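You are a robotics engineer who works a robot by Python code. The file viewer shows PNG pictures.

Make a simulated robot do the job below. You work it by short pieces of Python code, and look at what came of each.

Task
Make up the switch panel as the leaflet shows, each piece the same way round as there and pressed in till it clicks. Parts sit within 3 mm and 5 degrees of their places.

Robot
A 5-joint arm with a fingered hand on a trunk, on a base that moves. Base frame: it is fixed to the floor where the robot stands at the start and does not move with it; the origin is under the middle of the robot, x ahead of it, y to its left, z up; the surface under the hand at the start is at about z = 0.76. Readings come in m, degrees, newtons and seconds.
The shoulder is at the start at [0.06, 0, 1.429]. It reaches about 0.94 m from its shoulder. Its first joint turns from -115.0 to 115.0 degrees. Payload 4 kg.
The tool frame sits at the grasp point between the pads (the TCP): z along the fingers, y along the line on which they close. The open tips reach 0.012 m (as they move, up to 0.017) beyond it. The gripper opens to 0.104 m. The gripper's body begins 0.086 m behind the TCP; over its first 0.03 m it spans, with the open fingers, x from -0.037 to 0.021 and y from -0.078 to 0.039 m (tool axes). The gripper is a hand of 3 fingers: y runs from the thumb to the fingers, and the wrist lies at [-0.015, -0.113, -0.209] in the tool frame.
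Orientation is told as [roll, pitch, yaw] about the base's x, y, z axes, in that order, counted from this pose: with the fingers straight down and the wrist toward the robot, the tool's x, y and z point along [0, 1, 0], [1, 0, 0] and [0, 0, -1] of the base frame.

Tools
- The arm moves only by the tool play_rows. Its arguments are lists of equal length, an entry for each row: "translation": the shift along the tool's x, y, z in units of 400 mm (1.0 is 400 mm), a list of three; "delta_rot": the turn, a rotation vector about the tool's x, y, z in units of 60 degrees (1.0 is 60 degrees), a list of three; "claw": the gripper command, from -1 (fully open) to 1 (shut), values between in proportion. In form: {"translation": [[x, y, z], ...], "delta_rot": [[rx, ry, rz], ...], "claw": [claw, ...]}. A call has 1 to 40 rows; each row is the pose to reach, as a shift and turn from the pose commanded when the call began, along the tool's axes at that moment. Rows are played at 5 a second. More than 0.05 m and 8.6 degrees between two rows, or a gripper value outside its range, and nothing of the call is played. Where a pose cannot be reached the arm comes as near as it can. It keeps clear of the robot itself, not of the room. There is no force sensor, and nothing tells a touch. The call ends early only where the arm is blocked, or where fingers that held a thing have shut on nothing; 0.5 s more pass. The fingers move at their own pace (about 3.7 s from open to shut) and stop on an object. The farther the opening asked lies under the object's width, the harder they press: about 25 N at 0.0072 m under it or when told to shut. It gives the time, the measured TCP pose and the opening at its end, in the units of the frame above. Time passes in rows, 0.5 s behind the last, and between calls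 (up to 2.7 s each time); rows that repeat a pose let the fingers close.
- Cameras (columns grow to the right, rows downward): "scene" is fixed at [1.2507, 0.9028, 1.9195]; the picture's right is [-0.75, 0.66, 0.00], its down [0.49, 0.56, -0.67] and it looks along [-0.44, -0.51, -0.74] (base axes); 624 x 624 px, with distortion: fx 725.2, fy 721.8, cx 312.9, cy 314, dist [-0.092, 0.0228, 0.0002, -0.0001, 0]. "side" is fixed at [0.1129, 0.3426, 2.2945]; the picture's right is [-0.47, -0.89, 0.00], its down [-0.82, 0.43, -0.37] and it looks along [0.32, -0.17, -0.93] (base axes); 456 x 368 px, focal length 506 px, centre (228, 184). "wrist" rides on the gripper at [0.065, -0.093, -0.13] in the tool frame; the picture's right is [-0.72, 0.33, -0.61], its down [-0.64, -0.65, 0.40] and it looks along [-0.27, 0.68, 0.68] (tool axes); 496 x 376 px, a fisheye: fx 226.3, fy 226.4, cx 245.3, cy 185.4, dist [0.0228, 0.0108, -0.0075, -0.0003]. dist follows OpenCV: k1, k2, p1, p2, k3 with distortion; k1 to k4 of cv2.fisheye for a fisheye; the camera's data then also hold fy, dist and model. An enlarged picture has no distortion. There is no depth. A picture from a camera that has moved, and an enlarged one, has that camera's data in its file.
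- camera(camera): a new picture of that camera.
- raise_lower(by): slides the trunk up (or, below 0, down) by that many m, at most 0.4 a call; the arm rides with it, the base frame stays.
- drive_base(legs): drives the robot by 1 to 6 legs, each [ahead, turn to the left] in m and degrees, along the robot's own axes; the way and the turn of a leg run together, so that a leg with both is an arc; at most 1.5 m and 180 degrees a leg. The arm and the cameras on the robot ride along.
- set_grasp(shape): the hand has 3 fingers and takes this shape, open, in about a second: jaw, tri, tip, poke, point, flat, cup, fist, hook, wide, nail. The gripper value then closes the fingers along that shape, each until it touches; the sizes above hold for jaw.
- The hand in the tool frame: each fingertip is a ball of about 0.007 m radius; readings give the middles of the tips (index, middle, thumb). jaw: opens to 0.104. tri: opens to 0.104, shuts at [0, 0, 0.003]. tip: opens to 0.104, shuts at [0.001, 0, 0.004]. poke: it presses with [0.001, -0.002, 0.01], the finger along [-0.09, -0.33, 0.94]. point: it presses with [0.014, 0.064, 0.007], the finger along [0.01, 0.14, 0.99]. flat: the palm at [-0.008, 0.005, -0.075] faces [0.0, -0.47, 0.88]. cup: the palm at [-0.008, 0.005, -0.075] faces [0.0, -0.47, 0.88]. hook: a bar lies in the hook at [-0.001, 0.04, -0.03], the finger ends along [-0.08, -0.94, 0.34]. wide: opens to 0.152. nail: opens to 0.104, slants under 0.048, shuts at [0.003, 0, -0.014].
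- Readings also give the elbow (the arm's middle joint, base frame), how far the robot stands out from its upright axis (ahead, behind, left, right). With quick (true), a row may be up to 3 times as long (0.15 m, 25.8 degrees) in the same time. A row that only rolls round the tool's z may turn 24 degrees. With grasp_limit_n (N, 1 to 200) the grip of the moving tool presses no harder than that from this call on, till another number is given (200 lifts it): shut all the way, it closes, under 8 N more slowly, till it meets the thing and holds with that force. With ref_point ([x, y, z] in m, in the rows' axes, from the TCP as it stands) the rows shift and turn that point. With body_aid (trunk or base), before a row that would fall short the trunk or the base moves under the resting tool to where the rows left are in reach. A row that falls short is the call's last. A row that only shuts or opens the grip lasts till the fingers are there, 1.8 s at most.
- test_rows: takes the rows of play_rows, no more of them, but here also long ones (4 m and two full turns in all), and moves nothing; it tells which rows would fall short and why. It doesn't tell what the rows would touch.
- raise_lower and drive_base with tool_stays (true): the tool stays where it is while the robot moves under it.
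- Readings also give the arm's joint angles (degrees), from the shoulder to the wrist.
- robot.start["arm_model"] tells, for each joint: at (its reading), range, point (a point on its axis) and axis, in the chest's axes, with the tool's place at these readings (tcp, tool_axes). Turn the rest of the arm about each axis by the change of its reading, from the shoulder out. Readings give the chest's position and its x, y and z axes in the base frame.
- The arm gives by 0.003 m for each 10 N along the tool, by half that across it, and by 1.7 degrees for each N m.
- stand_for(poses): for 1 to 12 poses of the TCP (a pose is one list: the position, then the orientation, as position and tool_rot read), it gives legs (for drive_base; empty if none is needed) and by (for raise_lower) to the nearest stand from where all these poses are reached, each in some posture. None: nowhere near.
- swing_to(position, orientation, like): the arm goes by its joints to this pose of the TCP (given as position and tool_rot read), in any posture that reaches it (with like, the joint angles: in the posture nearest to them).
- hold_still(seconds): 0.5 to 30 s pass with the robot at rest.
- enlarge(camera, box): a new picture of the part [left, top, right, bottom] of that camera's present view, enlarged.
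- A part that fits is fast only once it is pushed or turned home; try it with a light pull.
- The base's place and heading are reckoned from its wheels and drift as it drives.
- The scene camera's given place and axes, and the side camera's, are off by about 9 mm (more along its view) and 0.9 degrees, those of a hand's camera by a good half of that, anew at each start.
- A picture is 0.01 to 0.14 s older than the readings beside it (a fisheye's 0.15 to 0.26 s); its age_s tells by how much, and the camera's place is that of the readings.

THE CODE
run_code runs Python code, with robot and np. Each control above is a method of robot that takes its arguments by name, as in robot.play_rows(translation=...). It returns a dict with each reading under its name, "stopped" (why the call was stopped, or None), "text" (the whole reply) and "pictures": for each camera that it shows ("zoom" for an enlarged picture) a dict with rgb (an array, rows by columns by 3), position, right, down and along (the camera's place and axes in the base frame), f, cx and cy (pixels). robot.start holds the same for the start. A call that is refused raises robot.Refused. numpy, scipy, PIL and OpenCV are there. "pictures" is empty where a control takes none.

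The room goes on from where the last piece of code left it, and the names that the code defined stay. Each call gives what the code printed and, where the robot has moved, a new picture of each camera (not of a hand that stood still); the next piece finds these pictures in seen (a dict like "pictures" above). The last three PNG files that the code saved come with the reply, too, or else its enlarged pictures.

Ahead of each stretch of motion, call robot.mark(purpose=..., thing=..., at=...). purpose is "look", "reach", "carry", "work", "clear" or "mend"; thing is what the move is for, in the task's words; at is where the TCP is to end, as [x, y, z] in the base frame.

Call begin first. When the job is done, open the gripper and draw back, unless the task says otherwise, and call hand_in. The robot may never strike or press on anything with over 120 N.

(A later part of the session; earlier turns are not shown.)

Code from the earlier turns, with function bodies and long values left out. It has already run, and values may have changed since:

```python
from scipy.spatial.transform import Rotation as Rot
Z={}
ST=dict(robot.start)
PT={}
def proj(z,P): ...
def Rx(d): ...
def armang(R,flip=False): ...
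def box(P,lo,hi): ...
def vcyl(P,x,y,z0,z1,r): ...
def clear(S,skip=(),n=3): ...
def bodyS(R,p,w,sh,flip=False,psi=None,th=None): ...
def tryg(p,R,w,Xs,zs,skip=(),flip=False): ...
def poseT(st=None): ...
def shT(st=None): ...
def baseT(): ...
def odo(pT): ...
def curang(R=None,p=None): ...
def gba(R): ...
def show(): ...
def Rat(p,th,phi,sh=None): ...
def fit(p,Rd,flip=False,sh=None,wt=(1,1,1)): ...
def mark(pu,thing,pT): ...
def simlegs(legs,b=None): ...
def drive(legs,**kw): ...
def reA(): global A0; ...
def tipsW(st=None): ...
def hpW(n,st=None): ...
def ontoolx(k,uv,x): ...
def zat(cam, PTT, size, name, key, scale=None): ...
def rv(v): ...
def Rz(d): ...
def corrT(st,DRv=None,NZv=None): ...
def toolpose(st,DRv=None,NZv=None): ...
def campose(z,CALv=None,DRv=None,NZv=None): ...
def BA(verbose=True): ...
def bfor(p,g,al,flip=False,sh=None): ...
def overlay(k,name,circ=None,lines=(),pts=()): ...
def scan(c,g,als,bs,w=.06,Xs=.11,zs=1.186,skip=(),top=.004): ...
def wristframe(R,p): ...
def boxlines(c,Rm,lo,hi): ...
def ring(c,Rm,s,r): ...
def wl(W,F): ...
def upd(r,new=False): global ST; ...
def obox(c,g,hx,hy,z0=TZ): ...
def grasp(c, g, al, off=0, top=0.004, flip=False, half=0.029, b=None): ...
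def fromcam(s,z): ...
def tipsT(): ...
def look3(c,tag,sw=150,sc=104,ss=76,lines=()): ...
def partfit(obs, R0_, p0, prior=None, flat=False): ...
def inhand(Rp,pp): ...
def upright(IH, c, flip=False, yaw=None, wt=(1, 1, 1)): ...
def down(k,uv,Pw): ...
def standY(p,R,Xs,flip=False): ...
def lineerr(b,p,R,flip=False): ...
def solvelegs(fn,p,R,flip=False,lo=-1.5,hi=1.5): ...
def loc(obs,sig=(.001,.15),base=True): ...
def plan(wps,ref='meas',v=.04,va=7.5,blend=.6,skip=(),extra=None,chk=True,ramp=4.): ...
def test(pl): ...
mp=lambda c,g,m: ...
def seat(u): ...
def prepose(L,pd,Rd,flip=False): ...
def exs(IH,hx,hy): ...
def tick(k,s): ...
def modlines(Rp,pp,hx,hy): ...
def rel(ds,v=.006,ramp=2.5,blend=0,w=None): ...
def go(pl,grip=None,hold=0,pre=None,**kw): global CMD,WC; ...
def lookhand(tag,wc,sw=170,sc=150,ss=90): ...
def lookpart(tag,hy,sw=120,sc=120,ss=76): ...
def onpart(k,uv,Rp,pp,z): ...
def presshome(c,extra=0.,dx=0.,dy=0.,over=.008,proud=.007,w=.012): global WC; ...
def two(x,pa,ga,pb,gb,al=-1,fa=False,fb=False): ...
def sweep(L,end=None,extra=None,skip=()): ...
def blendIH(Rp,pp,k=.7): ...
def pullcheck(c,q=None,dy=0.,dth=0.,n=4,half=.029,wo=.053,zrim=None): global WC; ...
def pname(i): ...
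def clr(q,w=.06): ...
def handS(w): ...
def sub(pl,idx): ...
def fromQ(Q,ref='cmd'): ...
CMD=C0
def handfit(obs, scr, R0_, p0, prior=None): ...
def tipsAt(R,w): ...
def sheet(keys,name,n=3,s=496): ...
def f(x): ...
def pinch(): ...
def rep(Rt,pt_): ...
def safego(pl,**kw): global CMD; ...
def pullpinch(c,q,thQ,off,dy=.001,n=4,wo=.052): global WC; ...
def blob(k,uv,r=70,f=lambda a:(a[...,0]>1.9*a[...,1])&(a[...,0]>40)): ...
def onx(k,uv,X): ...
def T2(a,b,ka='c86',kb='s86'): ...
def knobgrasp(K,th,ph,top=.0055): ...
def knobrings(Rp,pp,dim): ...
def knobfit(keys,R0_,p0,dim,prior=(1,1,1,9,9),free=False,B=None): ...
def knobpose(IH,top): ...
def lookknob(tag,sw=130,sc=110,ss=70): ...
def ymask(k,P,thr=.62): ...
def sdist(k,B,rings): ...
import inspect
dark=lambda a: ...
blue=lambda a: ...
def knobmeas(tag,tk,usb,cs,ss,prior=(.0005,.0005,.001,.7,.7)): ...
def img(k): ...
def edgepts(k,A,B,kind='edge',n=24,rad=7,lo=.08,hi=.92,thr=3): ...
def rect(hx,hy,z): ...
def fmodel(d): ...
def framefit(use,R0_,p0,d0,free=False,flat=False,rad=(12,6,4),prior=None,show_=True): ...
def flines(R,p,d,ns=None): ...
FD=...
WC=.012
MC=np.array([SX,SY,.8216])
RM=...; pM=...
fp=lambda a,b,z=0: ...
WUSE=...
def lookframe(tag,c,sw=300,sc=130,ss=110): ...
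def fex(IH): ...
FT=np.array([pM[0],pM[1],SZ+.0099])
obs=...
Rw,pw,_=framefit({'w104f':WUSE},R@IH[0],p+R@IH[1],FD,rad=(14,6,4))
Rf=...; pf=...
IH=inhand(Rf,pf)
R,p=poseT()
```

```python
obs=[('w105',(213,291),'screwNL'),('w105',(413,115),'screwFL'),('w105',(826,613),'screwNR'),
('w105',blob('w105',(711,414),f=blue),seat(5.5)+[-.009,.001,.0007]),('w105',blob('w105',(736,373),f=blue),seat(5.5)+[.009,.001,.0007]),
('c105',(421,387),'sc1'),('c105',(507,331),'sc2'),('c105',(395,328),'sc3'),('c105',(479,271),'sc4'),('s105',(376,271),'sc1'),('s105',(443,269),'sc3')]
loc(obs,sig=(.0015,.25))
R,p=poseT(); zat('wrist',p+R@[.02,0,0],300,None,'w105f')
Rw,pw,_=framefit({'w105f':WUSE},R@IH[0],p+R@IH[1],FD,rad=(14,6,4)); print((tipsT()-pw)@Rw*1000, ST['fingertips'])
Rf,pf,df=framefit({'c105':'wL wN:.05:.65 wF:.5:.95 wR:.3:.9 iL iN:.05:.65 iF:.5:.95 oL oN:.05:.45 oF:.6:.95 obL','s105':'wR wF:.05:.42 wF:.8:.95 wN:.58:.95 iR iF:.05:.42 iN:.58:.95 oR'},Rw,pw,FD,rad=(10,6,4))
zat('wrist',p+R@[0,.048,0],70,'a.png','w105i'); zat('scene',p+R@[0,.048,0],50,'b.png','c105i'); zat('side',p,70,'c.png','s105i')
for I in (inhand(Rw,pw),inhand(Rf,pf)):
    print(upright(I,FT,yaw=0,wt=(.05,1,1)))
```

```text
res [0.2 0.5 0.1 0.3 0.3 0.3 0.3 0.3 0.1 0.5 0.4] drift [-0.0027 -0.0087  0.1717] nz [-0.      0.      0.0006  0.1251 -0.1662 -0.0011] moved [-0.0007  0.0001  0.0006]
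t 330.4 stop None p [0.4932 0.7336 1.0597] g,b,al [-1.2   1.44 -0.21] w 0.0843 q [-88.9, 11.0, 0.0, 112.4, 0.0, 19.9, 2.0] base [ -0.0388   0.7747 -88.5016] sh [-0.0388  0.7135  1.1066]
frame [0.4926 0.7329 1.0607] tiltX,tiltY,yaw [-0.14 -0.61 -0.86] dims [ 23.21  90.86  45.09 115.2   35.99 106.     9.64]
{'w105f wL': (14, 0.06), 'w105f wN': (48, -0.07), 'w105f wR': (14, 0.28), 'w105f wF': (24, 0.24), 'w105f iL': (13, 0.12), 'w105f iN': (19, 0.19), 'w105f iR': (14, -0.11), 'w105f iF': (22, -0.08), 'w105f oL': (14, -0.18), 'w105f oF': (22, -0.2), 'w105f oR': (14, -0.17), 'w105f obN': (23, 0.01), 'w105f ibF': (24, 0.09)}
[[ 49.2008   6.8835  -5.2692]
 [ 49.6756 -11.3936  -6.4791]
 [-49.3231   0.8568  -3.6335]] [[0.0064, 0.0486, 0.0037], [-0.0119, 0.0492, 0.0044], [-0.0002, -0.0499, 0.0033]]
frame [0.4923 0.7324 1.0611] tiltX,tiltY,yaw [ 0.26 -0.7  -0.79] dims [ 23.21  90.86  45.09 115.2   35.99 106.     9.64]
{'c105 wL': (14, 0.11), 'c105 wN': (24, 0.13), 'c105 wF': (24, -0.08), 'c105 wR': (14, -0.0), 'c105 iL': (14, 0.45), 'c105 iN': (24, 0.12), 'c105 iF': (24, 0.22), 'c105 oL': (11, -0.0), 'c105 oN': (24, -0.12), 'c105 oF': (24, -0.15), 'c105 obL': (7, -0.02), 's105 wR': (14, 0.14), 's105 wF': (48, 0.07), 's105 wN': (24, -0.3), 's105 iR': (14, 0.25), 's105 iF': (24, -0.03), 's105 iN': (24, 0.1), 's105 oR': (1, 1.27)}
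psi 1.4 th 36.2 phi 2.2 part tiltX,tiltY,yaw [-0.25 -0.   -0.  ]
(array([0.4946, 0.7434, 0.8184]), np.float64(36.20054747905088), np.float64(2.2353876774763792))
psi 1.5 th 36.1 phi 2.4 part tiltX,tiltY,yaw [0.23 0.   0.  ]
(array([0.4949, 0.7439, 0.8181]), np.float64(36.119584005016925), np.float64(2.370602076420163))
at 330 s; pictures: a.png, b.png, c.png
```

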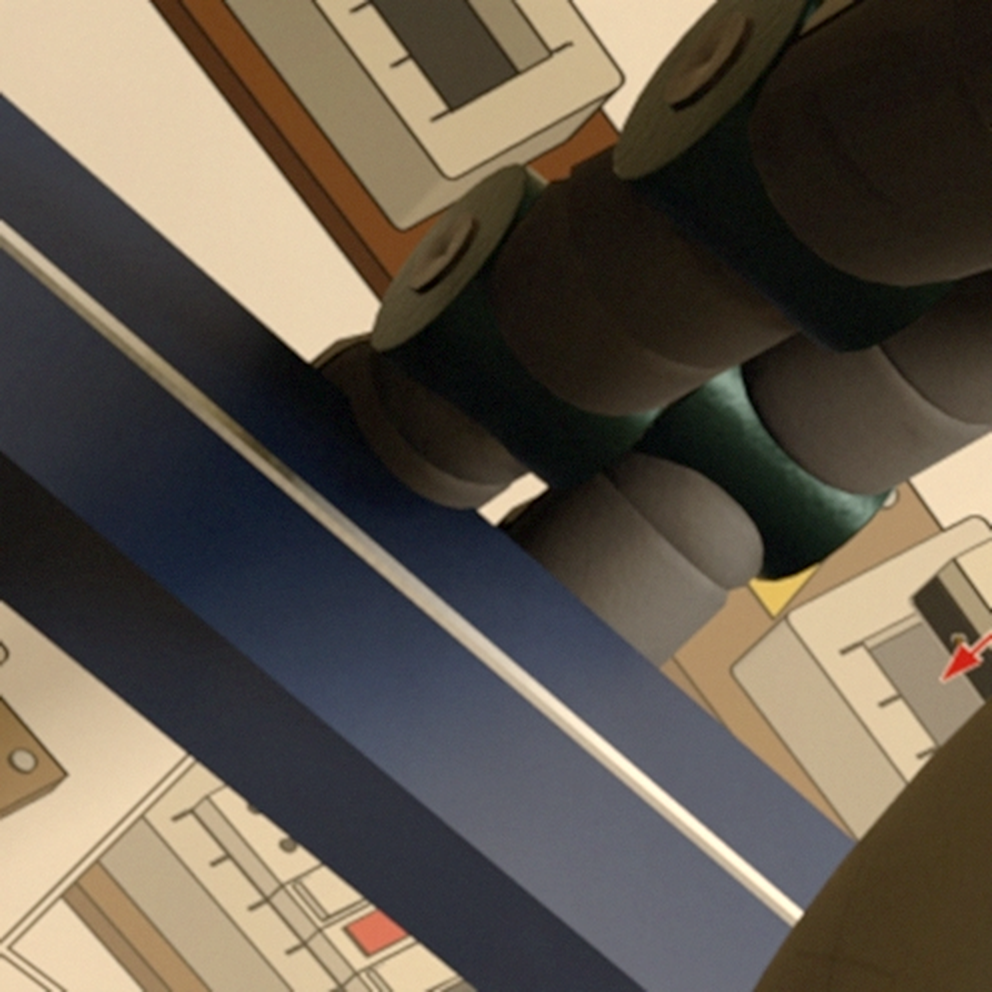

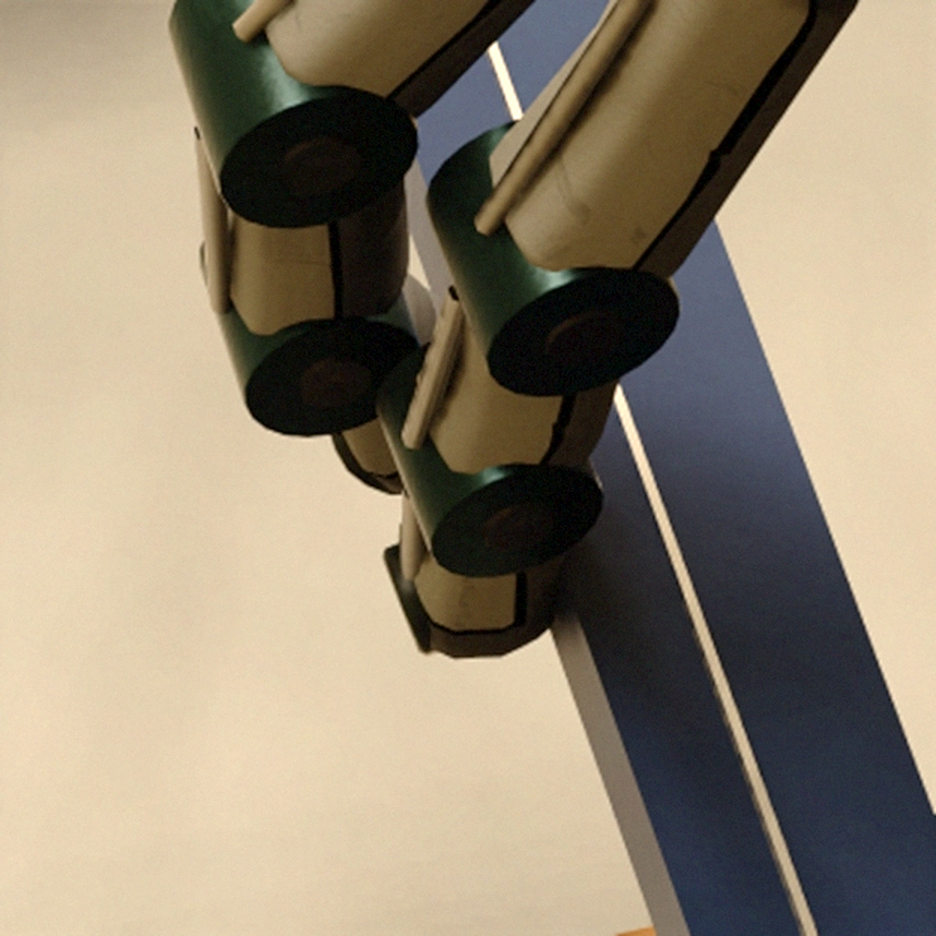

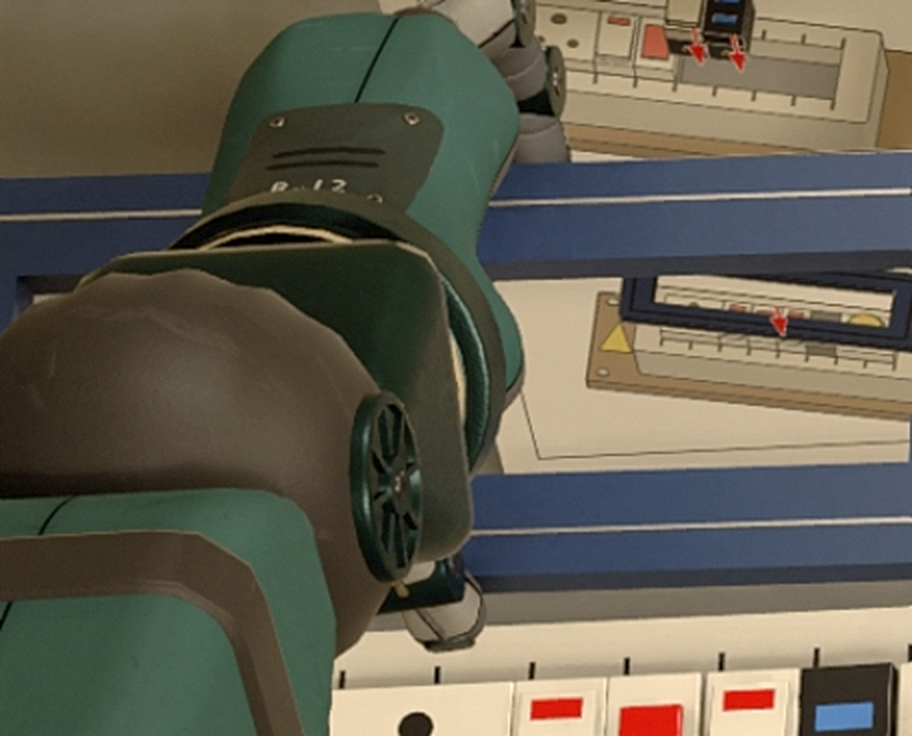

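```python
I1,I2=inhand(Rw,pw),inhand(Rf,pf)
IH=(Rot.from_matrix([I1[0],I2[0]]).mean().as_matrix(),(I1[1]+I2[1])/2)
ph_p,ph_th,ph_ph=upright(IH,FT+[0,0,.020],yaw=0,wt=(.05,1,1))
pl=plan([[*(ph_p+[0,0,.07]),ph_th,ph_ph,WC],[*ph_p,ph_th,ph_ph,WC]],v=.03,ramp=5,skip=('socket','knob'))
if test(pl):
    mark('carry','frame',ph_p-[0,0,.02])
    go(pl,hold=2)
    R,p=poseT(); lookframe('106',p+R@IH[1],sc=150,ss=100)
```

```text
psi 1.5 th 36.2 phi 2.3 part tiltX,tiltY,yaw [-0.01 -0.   -0.  ]
11 rows; clearance [((17, 10), 'housing'), ((55, 10), 'plate'), ((68, 10), 'table'), ((74, 8), 'gusset')]
t 333.1 stop None p [0.4932 0.7418 0.8387] g,b,al [-0.34  1.44 -0.98] w 0.0841 q [-89.8, 37.4, 0.0, 117.2, 0.0, -10.5, 2.0] base [ -0.0387   0.7746 -88.5016] sh [-0.0386  0.7137  1.1066]
err mm [-1.6 -1.8  0.4] deg [0.08 0.11 0.04]
at 333 s; pictures: scene, wrist, side, a.png, b.png, c.png
```

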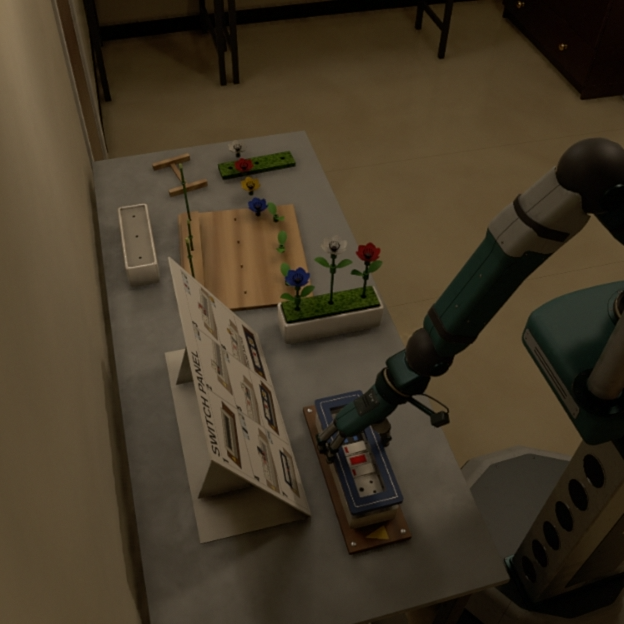

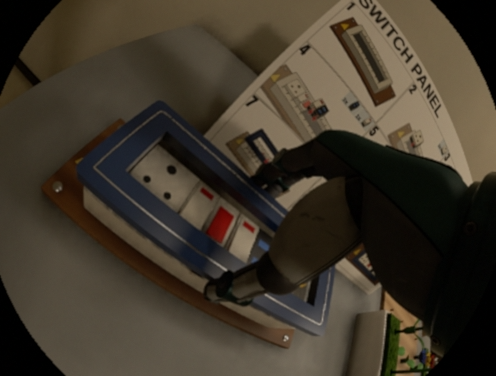

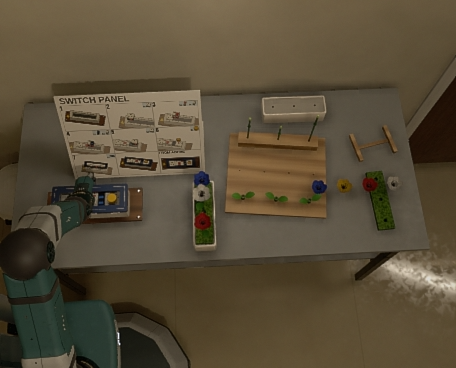

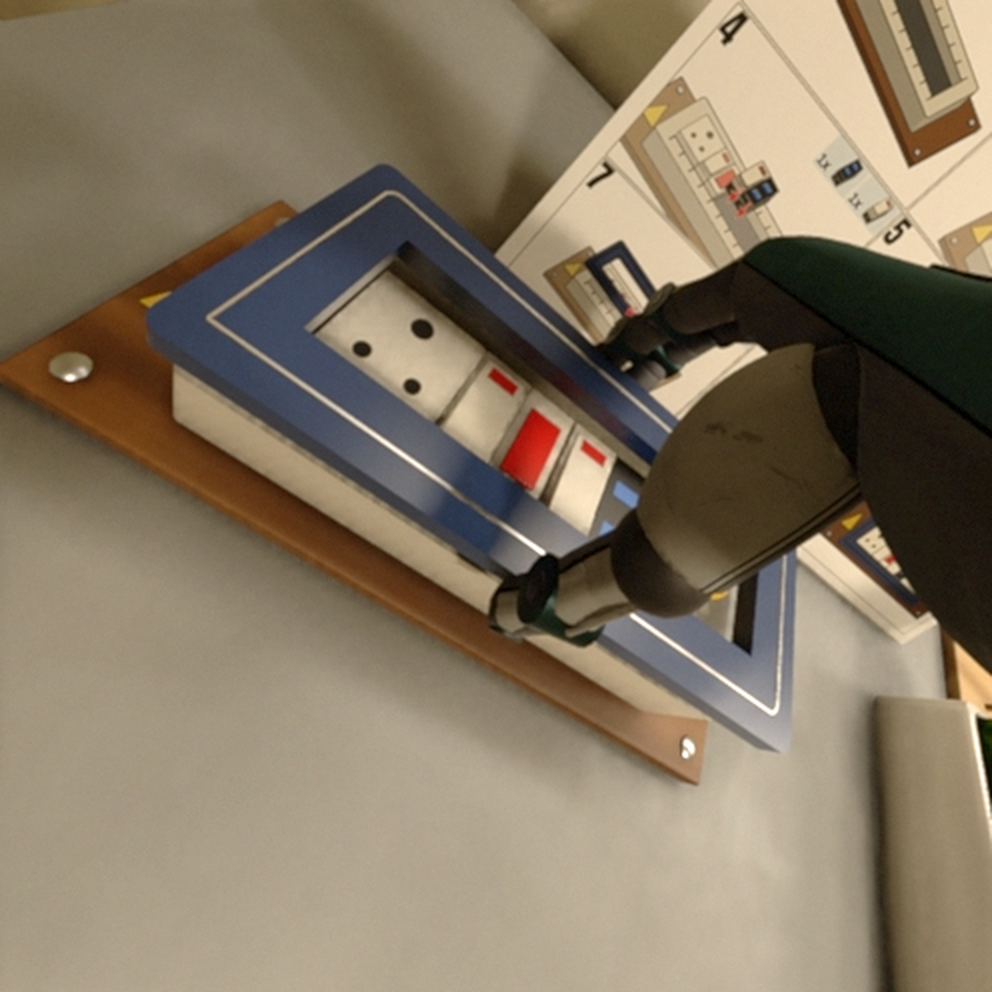

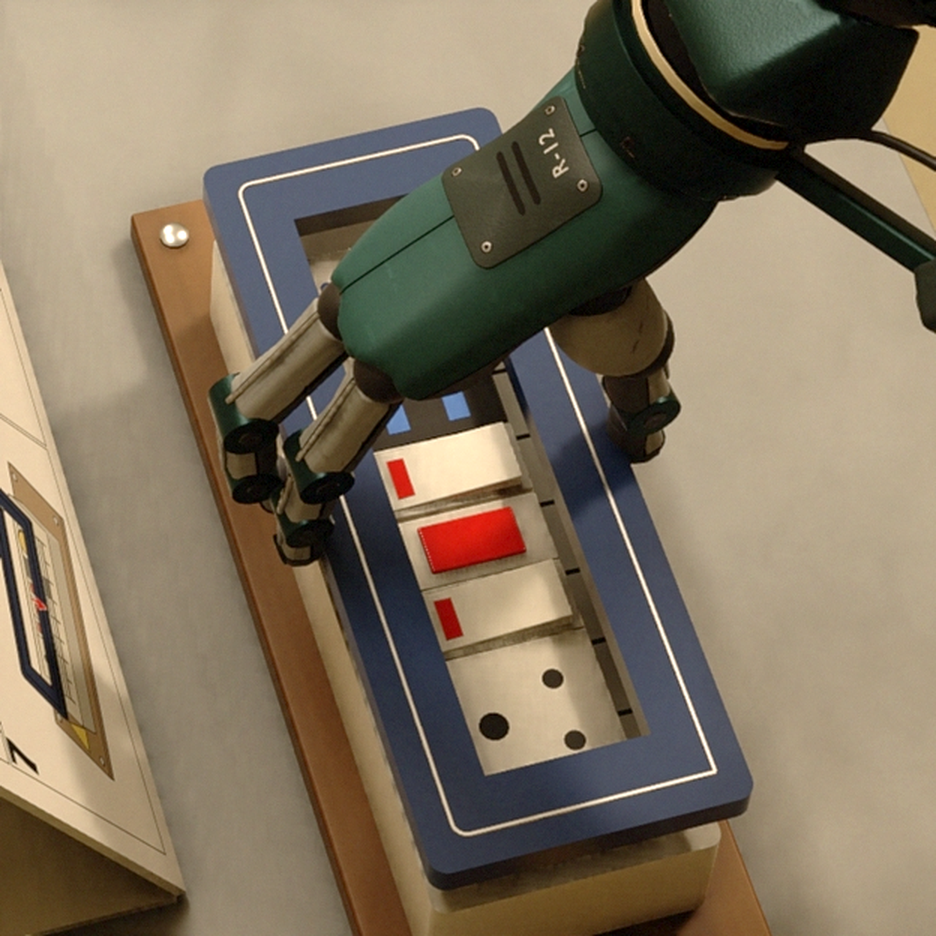

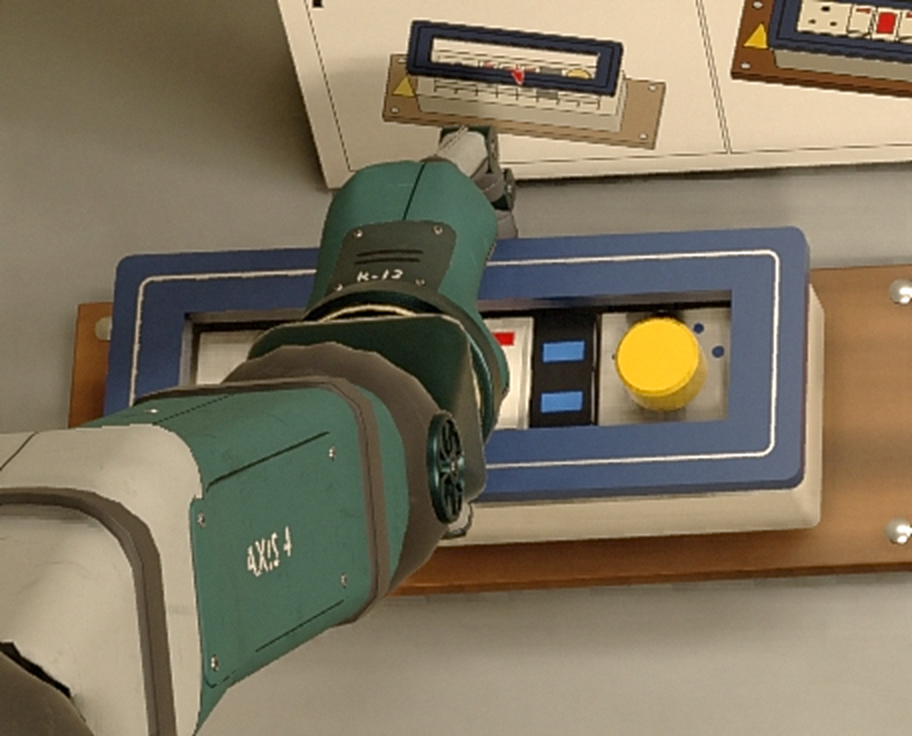

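```python
CUSE='wL wN:.05:.6 wF:.62:.95 wF:.04:.25 wR iL iN:.05:.6 iF:.55:.95 oL oR oN:.05:.42 oF:.62:.95 obL'
SUSE='wR wF:.04:.42 wF:.76:.96 wN:.6:.96 wL:.1:.55 iR iF:.05:.42 iF:.82:.97 iN:.6:.95 oF:.05:.4 oF:.75:.95'
def fmeas(tag,R0_,p0):
    zat('scene',p0,140,None,'cf'+tag); zat('side',p0,84,None,'sf'+tag)
    Rf,pf,_=framefit({'cf'+tag:CUSE,'sf'+tag:SUSE},R0_,p0,FD,rad=(12,6,4))
    wl=lambda s:' '.join(n for n in s.split() if n[0]=='w')
    R2,p2,_=framefit({'cf'+tag:wl(CUSE),'sf'+tag:wl(SUSE)},Rf,pf,FD,rad=(5,4))
    for R_,p_ in ((Rf,pf),(R2,p2)):
        print('offset',np.round((p_-FT)*1000,2),'window bottom corners vs module top corners',[np.round((p_+R_@[a*FD[0],b*FD[1],-.0098]-(pM+RM@[a*FD[0],b*FD[1],0]))*1000,1).tolist() for a,b in((1,1),(-1,1),(1,-1),(-1,-1))])
    return Rf,pf
R,p=poseT(); Rf,pf=fmeas('106',R@IH[0],p+R@IH[1])
overlay('cf106','a.png',None,flines(Rf,pf,FD,('i','o'))); overlay('sf106','b.png',None,flines(Rf,pf,FD,('i','o')))
```

```text
frame [0.493  0.7412 0.8401] tiltX,tiltY,yaw [ 0.29  0.54 -0.13] dims [ 23.21  90.86  45.09 115.2   35.99 106.     9.64]
{'cf106 wL': (14, -0.12), 'cf106 wN': (24, 0.03), 'cf106 wF': (48, -0.08), 'cf106 wR': (14, 0.07), 'cf106 iL': (14, 0.24), 'cf106 iN': (23, 0.04), 'cf106 iF': (24, 0.16), 'cf106 oL': (14, -0.06), 'cf106 oR': (14, -0.27), 'cf106 oN': (24, -0.22), 'cf106 oF': (24, -0.09), 'cf106 obL': (13, 0.0), 'sf106 wR': (14, -0.08), 'sf106 wF': (48, 0.13), 'sf106 wN': (24, -0.14), 'sf106 wL': (14, -0.04), 'sf106 iR': (14, 0.09), 'sf106 iF': (48, 0.0), 'sf106 iN': (24, -0.0), 'sf106 oF': (48, -0.15)}
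frame [0.4929 0.7412 0.8403] tiltX,tiltY,yaw [ 0.26  0.47 -0.13] dims [ 23.21  90.86  45.09 115.2   35.99 106.     9.64]
{'cf106 wL': (14, -0.01), 'cf106 wN': (24, -0.01), 'cf106 wF': (48, -0.04), 'cf106 wR': (14, -0.08), 'sf106 wR': (14, -0.05), 'sf106 wF': (48, 0.0), 'sf106 wN': (24, -0.02), 'sf106 wL': (14, -0.08)}
offset [-1.05 -1.53 20.64] window bottom corners vs module top corners [[-0.9, -1.5, 9.2], [-0.9, -1.4, 9.6], [-1.4, -1.5, 8.3], [-1.4, -1.4, 8.7]]
offset [-1.05 -1.53 20.86] window bottom corners vs module top corners [[-0.9, -1.5, 9.4], [-0.9, -1.4, 9.8], [-1.4, -1.5, 8.5], [-1.4, -1.4, 8.9]]
at 333 s; pictures: a.png, b.png
```

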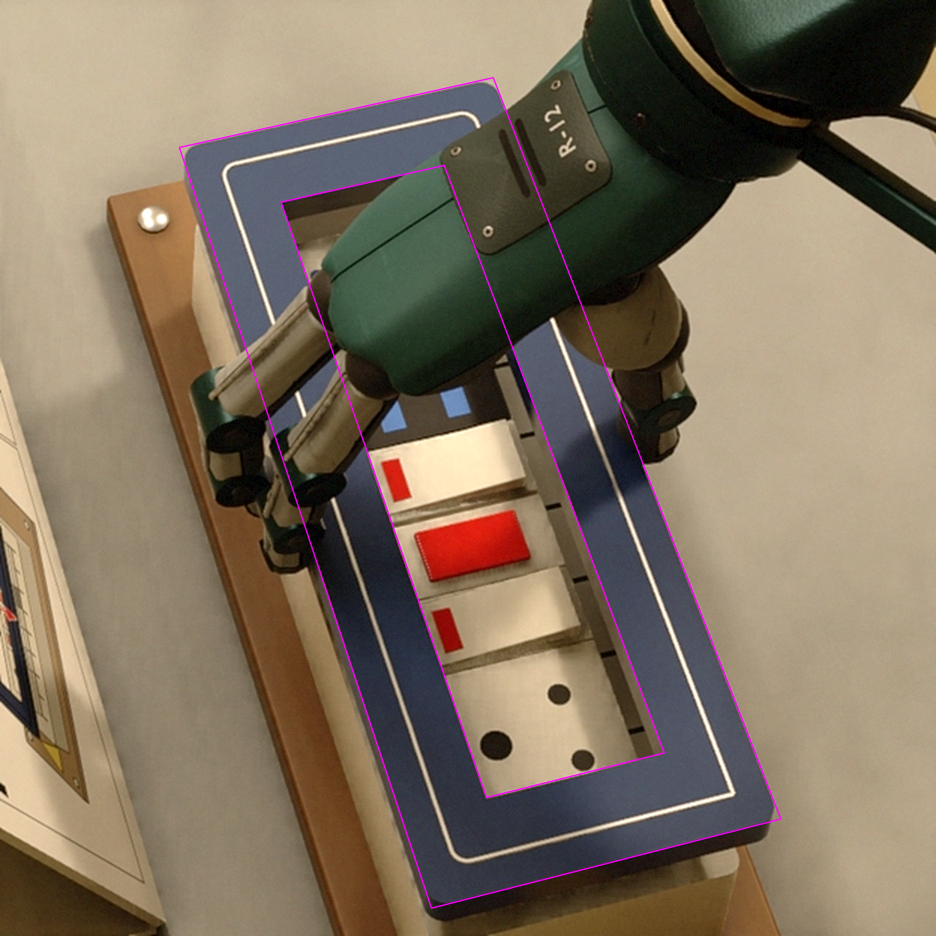

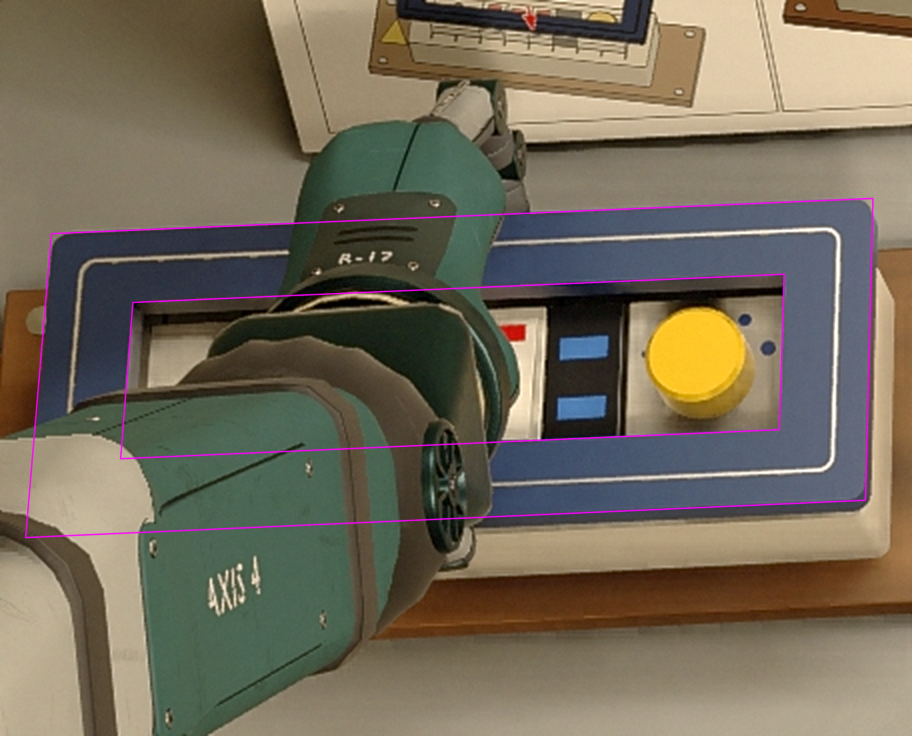

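```python
go(rel([[.0011,.0015,-.0063]],v=.004),hold=1)
Rf,pf=fmeas('107',Rf,pf+[.0011,.0015,-.0063])
overlay('cf107','a.png',None,flines(Rf,pf,FD,('i',))); overlay('sf107','b.png',None,flines(Rf,pf,FD,('i',)))
```

```text
t 334.2 stop None p [0.4958 0.7429 0.8327] g,b,al [-0.24  1.47 -0.94] w 0.0841 q [-90.0, 38.5, 0.0, 116.5, 0.0, -11.1, 2.1] base [ -0.0387   0.7746 -88.5016] sh [-0.0387  0.7137  1.1066]
err mm [-0.  -2.3  0.8] deg [ 0.12  0.08 -0.02]
frame [0.4952 0.7426 0.8336] tiltX,tiltY,yaw [ 0.36  0.56 -0.1 ] dims [ 23.21  90.86  45.09 115.2   35.99 106.     9.64]
{'cf107 wL': (14, -0.12), 'cf107 wN': (24, 0.03), 'cf107 wF': (48, -0.06), 'cf107 wR': (14, 0.12), 'cf107 iL': (14, 0.24), 'cf107 iN': (23, 0.04), 'cf107 iF': (24, 0.17), 'cf107 oL': (14, -0.11), 'cf107 oR': (14, -0.24), 'cf107 oN': (24, -0.22), 'cf107 oF': (23, -0.13), 'cf107 obL': (13, -0.01), 'sf107 wR': (14, -0.12), 'sf107 wF': (48, 0.12), 'sf107 wN': (24, -0.1), 'sf107 wL': (14, -0.03), 'sf107 iR': (14, 0.08), 'sf107 iF': (48, -0.01), 'sf107 iN': (24, 0.05), 'sf107 oF': (48, -0.15)}
frame [0.4952 0.7426 0.8339] tiltX,tiltY,yaw [ 0.34  0.5  -0.08] dims [ 23.21  90.86  45.09 115.2   35.99 106.     9.64]
{'cf107 wL': (14, -0.06), 'cf107 wN': (24, -0.02), 'cf107 wF': (48, -0.04), 'cf107 wR': (14, -0.06), 'sf107 wR': (14, -0.09), 'sf107 wF': (48, 0.01), 'sf107 wN': (24, -0.02), 'sf107 wL': (14, -0.09)}
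offset [ 1.16 -0.13 14.13] window bottom corners vs module top corners [[1.2, -0.1, 2.8], [1.3, -0.0, 3.2], [0.9, -0.1, 1.6], [0.9, -0.0, 2.1]]
offset [ 1.17 -0.14 14.37] window bottom corners vs module top corners [[1.3, -0.1, 3.0], [1.3, -0.0, 3.4], [0.9, -0.1, 1.9], [0.9, -0.0, 2.3]]
at 334 s; pictures: scene, wrist, side, a.png, b.png
```

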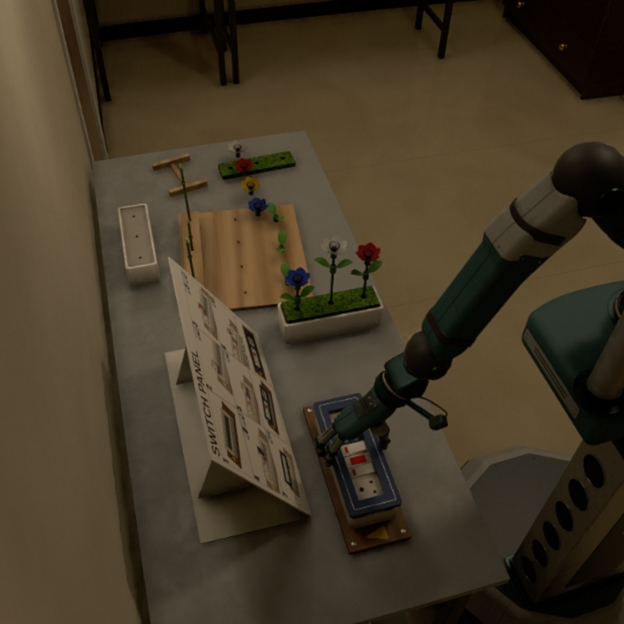

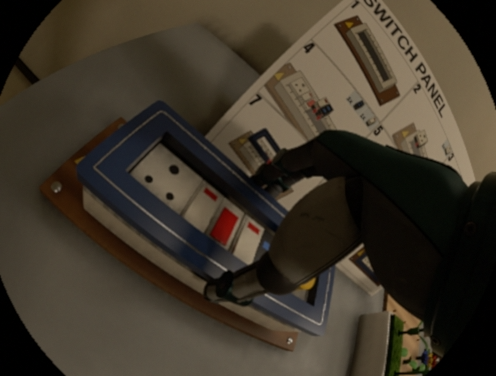

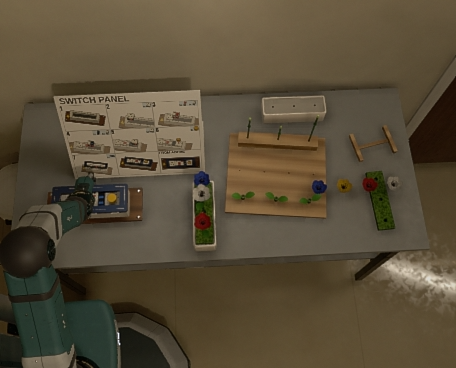

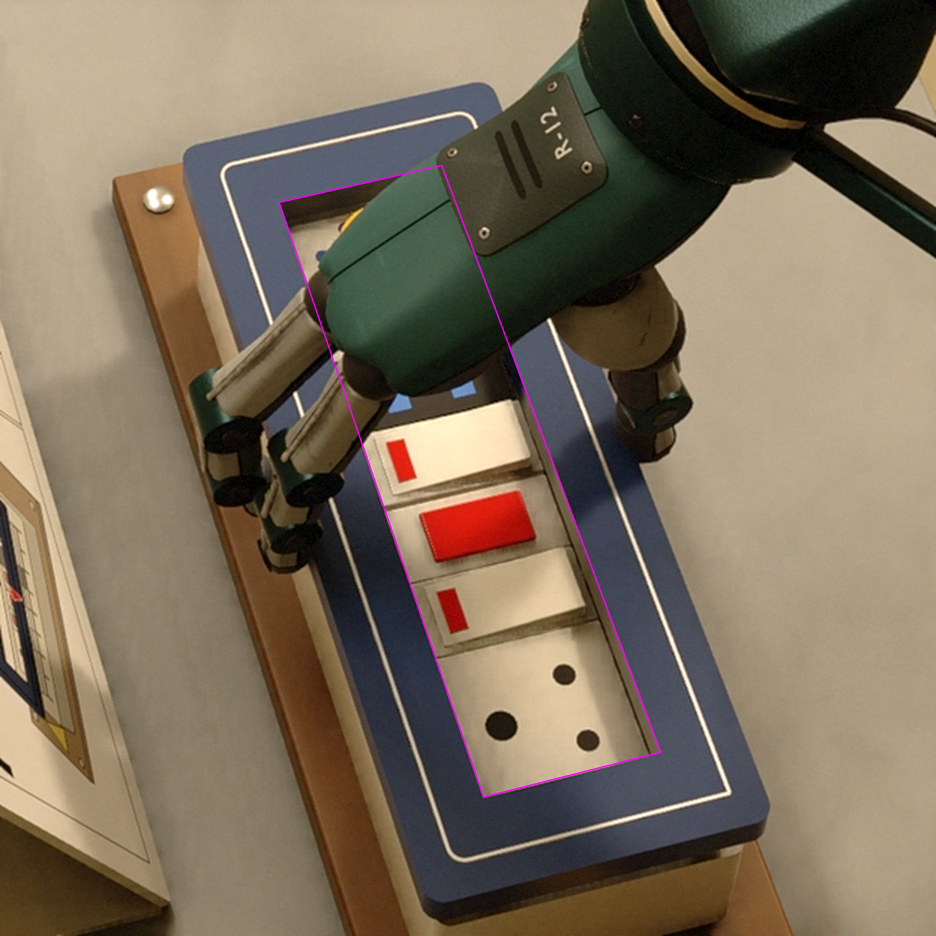

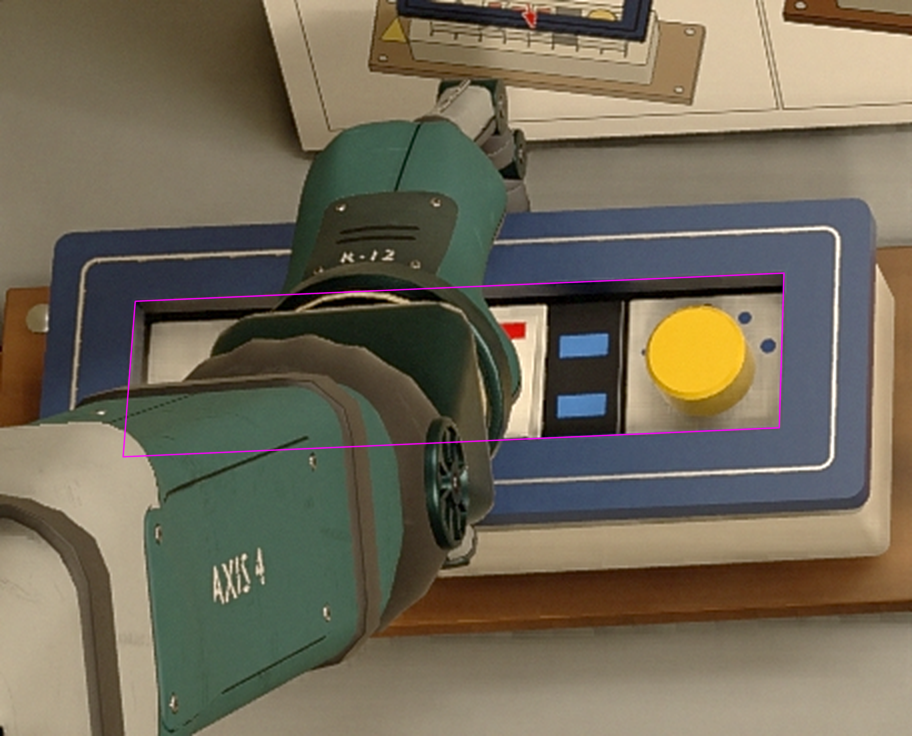

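```python
_,th0,ph0=curang(*CMD)
Q=[[*(CMD[1]+d),th0,ph0,WC] for d in np.array([[-.0011,0,-.0004],[-.0011,0,-.0012],[-.0011,0,-.0025],[-.0011,0,-.004],[-.0011,0,-.0055]])]
go(fromQ(np.array(Q)))
Rf,pf=fmeas('108',Rf,pf+[-.0011,0,-.0055])
overlay('cf108','a.png',None,flines(Rf,pf,FD,('i',))); overlay('sf108','b.png',None,flines(Rf,pf,FD,('i',)))
```

```text
t 335.5 stop None p [0.4944 0.7427 0.8271] g,b,al [-0.23  1.54 -0.97] w 0.0846 q [-89.9, 39.2, 0.0, 116.6, 0.0, -11.9, 2.1] base [ -0.0387   0.7746 -88.5016] sh [-0.0387  0.7137  1.1066]
err mm [-0.4 -2.5  0.6] deg [ 0.19  0.11 -0.02]
frame [0.4939 0.7418 0.8274] tiltX,tiltY,yaw [-0.92  0.8  -0.21] dims [ 23.21  90.86  45.09 115.2   35.99 106.     9.64]
{'cf108 wL': (14, -0.3), 'cf108 wN': (24, -0.02), 'cf108 wF': (48, 0.01), 'cf108 wR': (14, 0.13), 'cf108 iL': (14, 0.06), 'cf108 iN': (24, -0.08), 'cf108 iF': (24, -0.09), 'cf108 oL': (14, -0.3), 'cf108 oR': (14, -0.22), 'cf108 oN': (24, -0.27), 'cf108 oF': (23, 0.0), 'cf108 obL': (14, -0.24), 'sf108 wR': (14, -0.82), 'sf108 wF': (48, 0.08), 'sf108 wN': (24, -0.08), 'sf108 wL': (14, 0.46), 'sf108 iR': (13, -0.61), 'sf108 iF': (48, -0.07), 'sf108 iN': (24, 0.13), 'sf108 oF': (48, -0.2)}
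frame [0.4939 0.7423 0.8277] tiltX,tiltY,yaw [-1.15  0.84 -0.24] dims [ 23.21  90.86  45.09 115.2   35.99 106.     9.64]
{'cf108 wL': (14, -0.78), 'cf108 wN': (24, -0.02), 'cf108 wF': (48, 0.04), 'cf108 wR': (14, 0.14), 'sf108 wR': (14, -0.19), 'sf108 wF': (48, -0.06), 'sf108 wN': (24, 0.07), 'sf108 wL': (14, 0.04)}
offset [-0.07 -0.98  7.92] window bottom corners vs module top corners [[0.2, -1.2, -5.6], [0.2, -1.0, -4.9], [-0.6, -1.2, -2.6], [-0.6, -1.0, -2.0]]
offset [-0.06 -0.49  8.25] window bottom corners vs module top corners [[0.2, -0.8, -5.6], [0.2, -0.6, -4.9], [-0.6, -0.8, -2.0], [-0.6, -0.6, -1.3]]
at 336 s; pictures: scene, wrist, side, a.png, b.png
```

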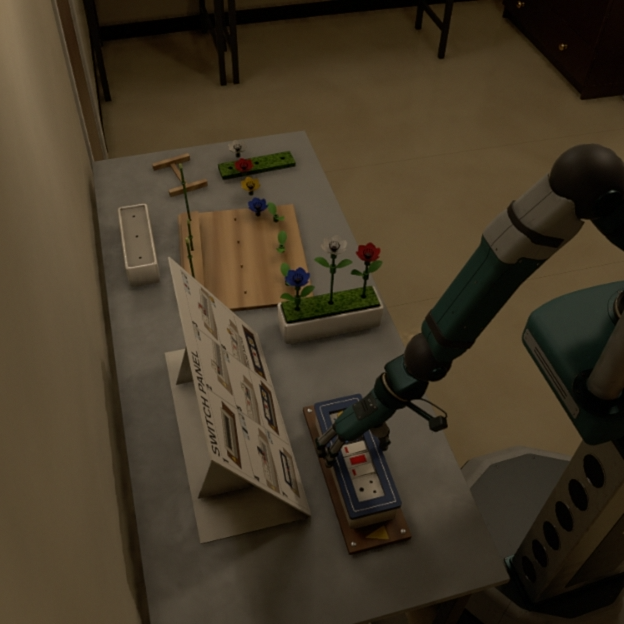

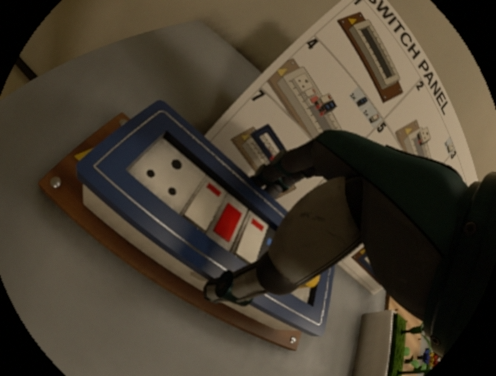

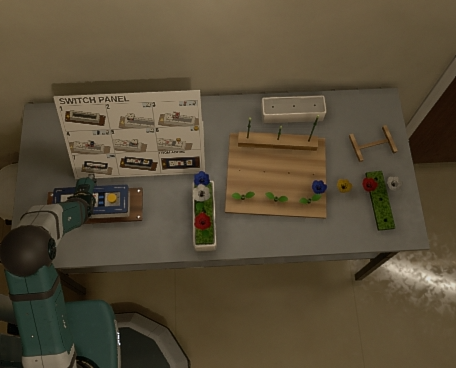

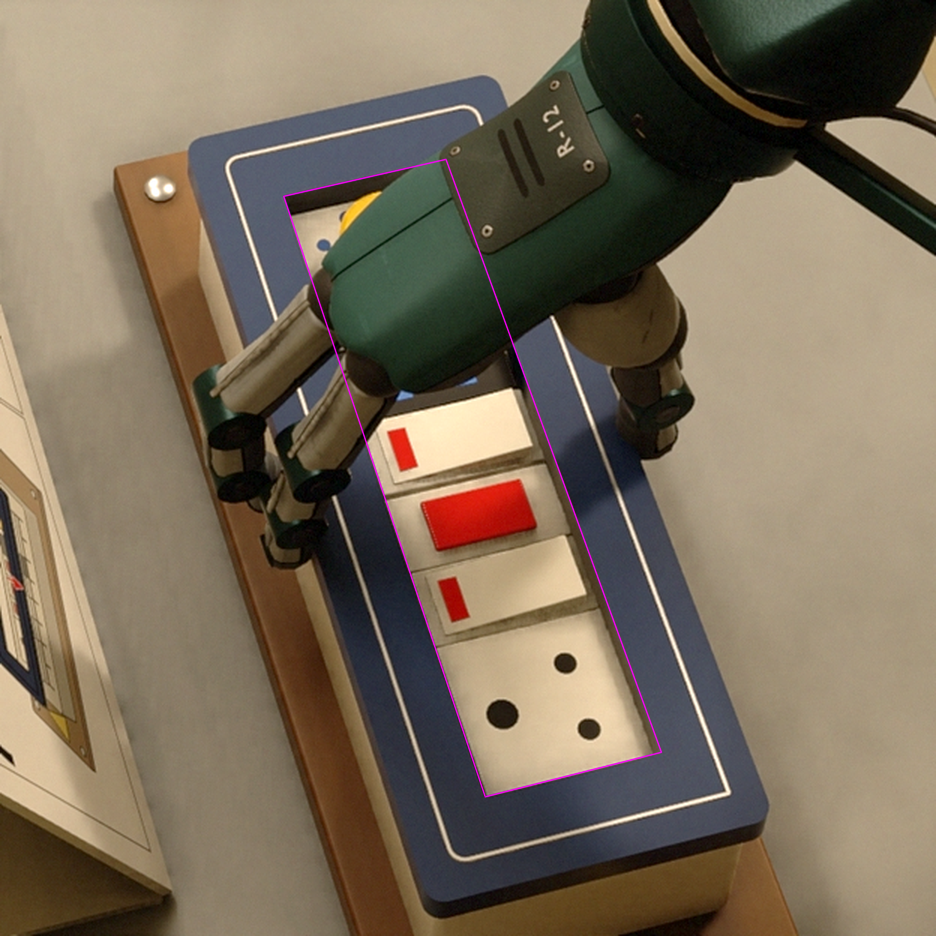

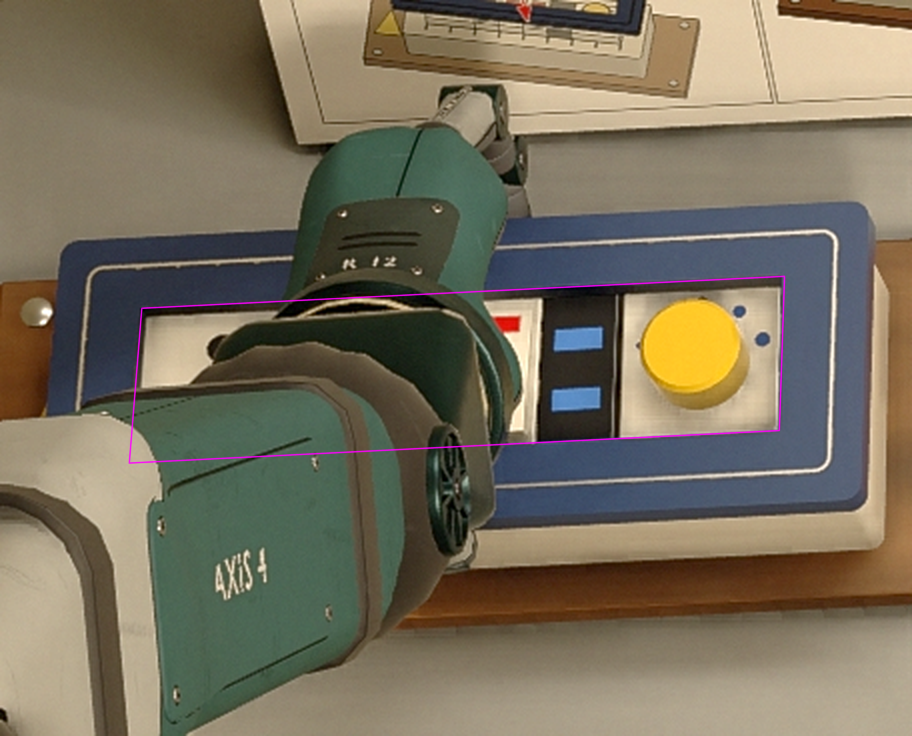

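```python
Rf,pf=fmeas('109',Rf,pf)
zat('scene',MC+[0.01,-.08,0],52,'a.png','c109r'); zat('side',MC+[0,-.06,0],40,'b.png','s109r'); zat('wrist',MC+[-.01,-.08,0],64,'c.png','w109r')
print([ (k,Z[k].get('age_s')) for k in ('cf108','sf108','cf109','sf109')])
```

```text
frame [0.494  0.7418 0.8274] tiltX,tiltY,yaw [-0.92  0.83 -0.21] dims [ 23.21  90.86  45.09 115.2   35.99 106.     9.64]
{'cf109 wL': (14, -0.31), 'cf109 wN': (24, -0.02), 'cf109 wF': (48, -0.0), 'cf109 wR': (14, 0.12), 'cf109 iL': (14, 0.05), 'cf109 iN': (24, -0.11), 'cf109 iF': (24, -0.06), 'cf109 oL': (14, -0.34), 'cf109 oR': (14, -0.22), 'cf109 oN': (24, -0.27), 'cf109 oF': (22, -0.0), 'cf109 obL': (14, -0.25), 'sf109 wR': (14, -0.8), 'sf109 wF': (48, 0.08), 'sf109 wN': (24, -0.07), 'sf109 wL': (14, 0.45), 'sf109 iR': (14, -0.6), 'sf109 iF': (48, -0.07), 'sf109 iN': (24, 0.1), 'sf109 oF': (48, -0.21)}
frame [0.494  0.7423 0.8277] tiltX,tiltY,yaw [-1.15  0.81 -0.23] dims [ 23.21  90.86  45.09 115.2   35.99 106.     9.64]
{'cf109 wL': (14, -0.79), 'cf109 wN': (24, -0.02), 'cf109 wF': (48, 0.05), 'cf109 wR': (14, 0.13), 'sf109 wR': (14, -0.18), 'sf109 wF': (48, -0.02), 'sf109 wN': (24, 0.08), 'sf109 wL': (14, 0.04)}
offset [-0.03 -0.92  7.92] window bottom corners vs module top corners [[0.2, -1.2, -5.6], [0.2, -1.0, -4.9], [-0.5, -1.2, -2.6], [-0.5, -1.0, -2.0]]
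offset [-0.02 -0.47  8.23] window bottom corners vs module top corners [[0.2, -0.8, -5.6], [0.2, -0.6, -5.0], [-0.6, -0.8, -2.0], [-0.6, -0.5, -1.3]]
[('cf108', 0.112), ('sf108', 0.073), ('cf109', 0.112), ('sf109', 0.073)]
at 336 s; pictures: a.png, b.png, c.png
```

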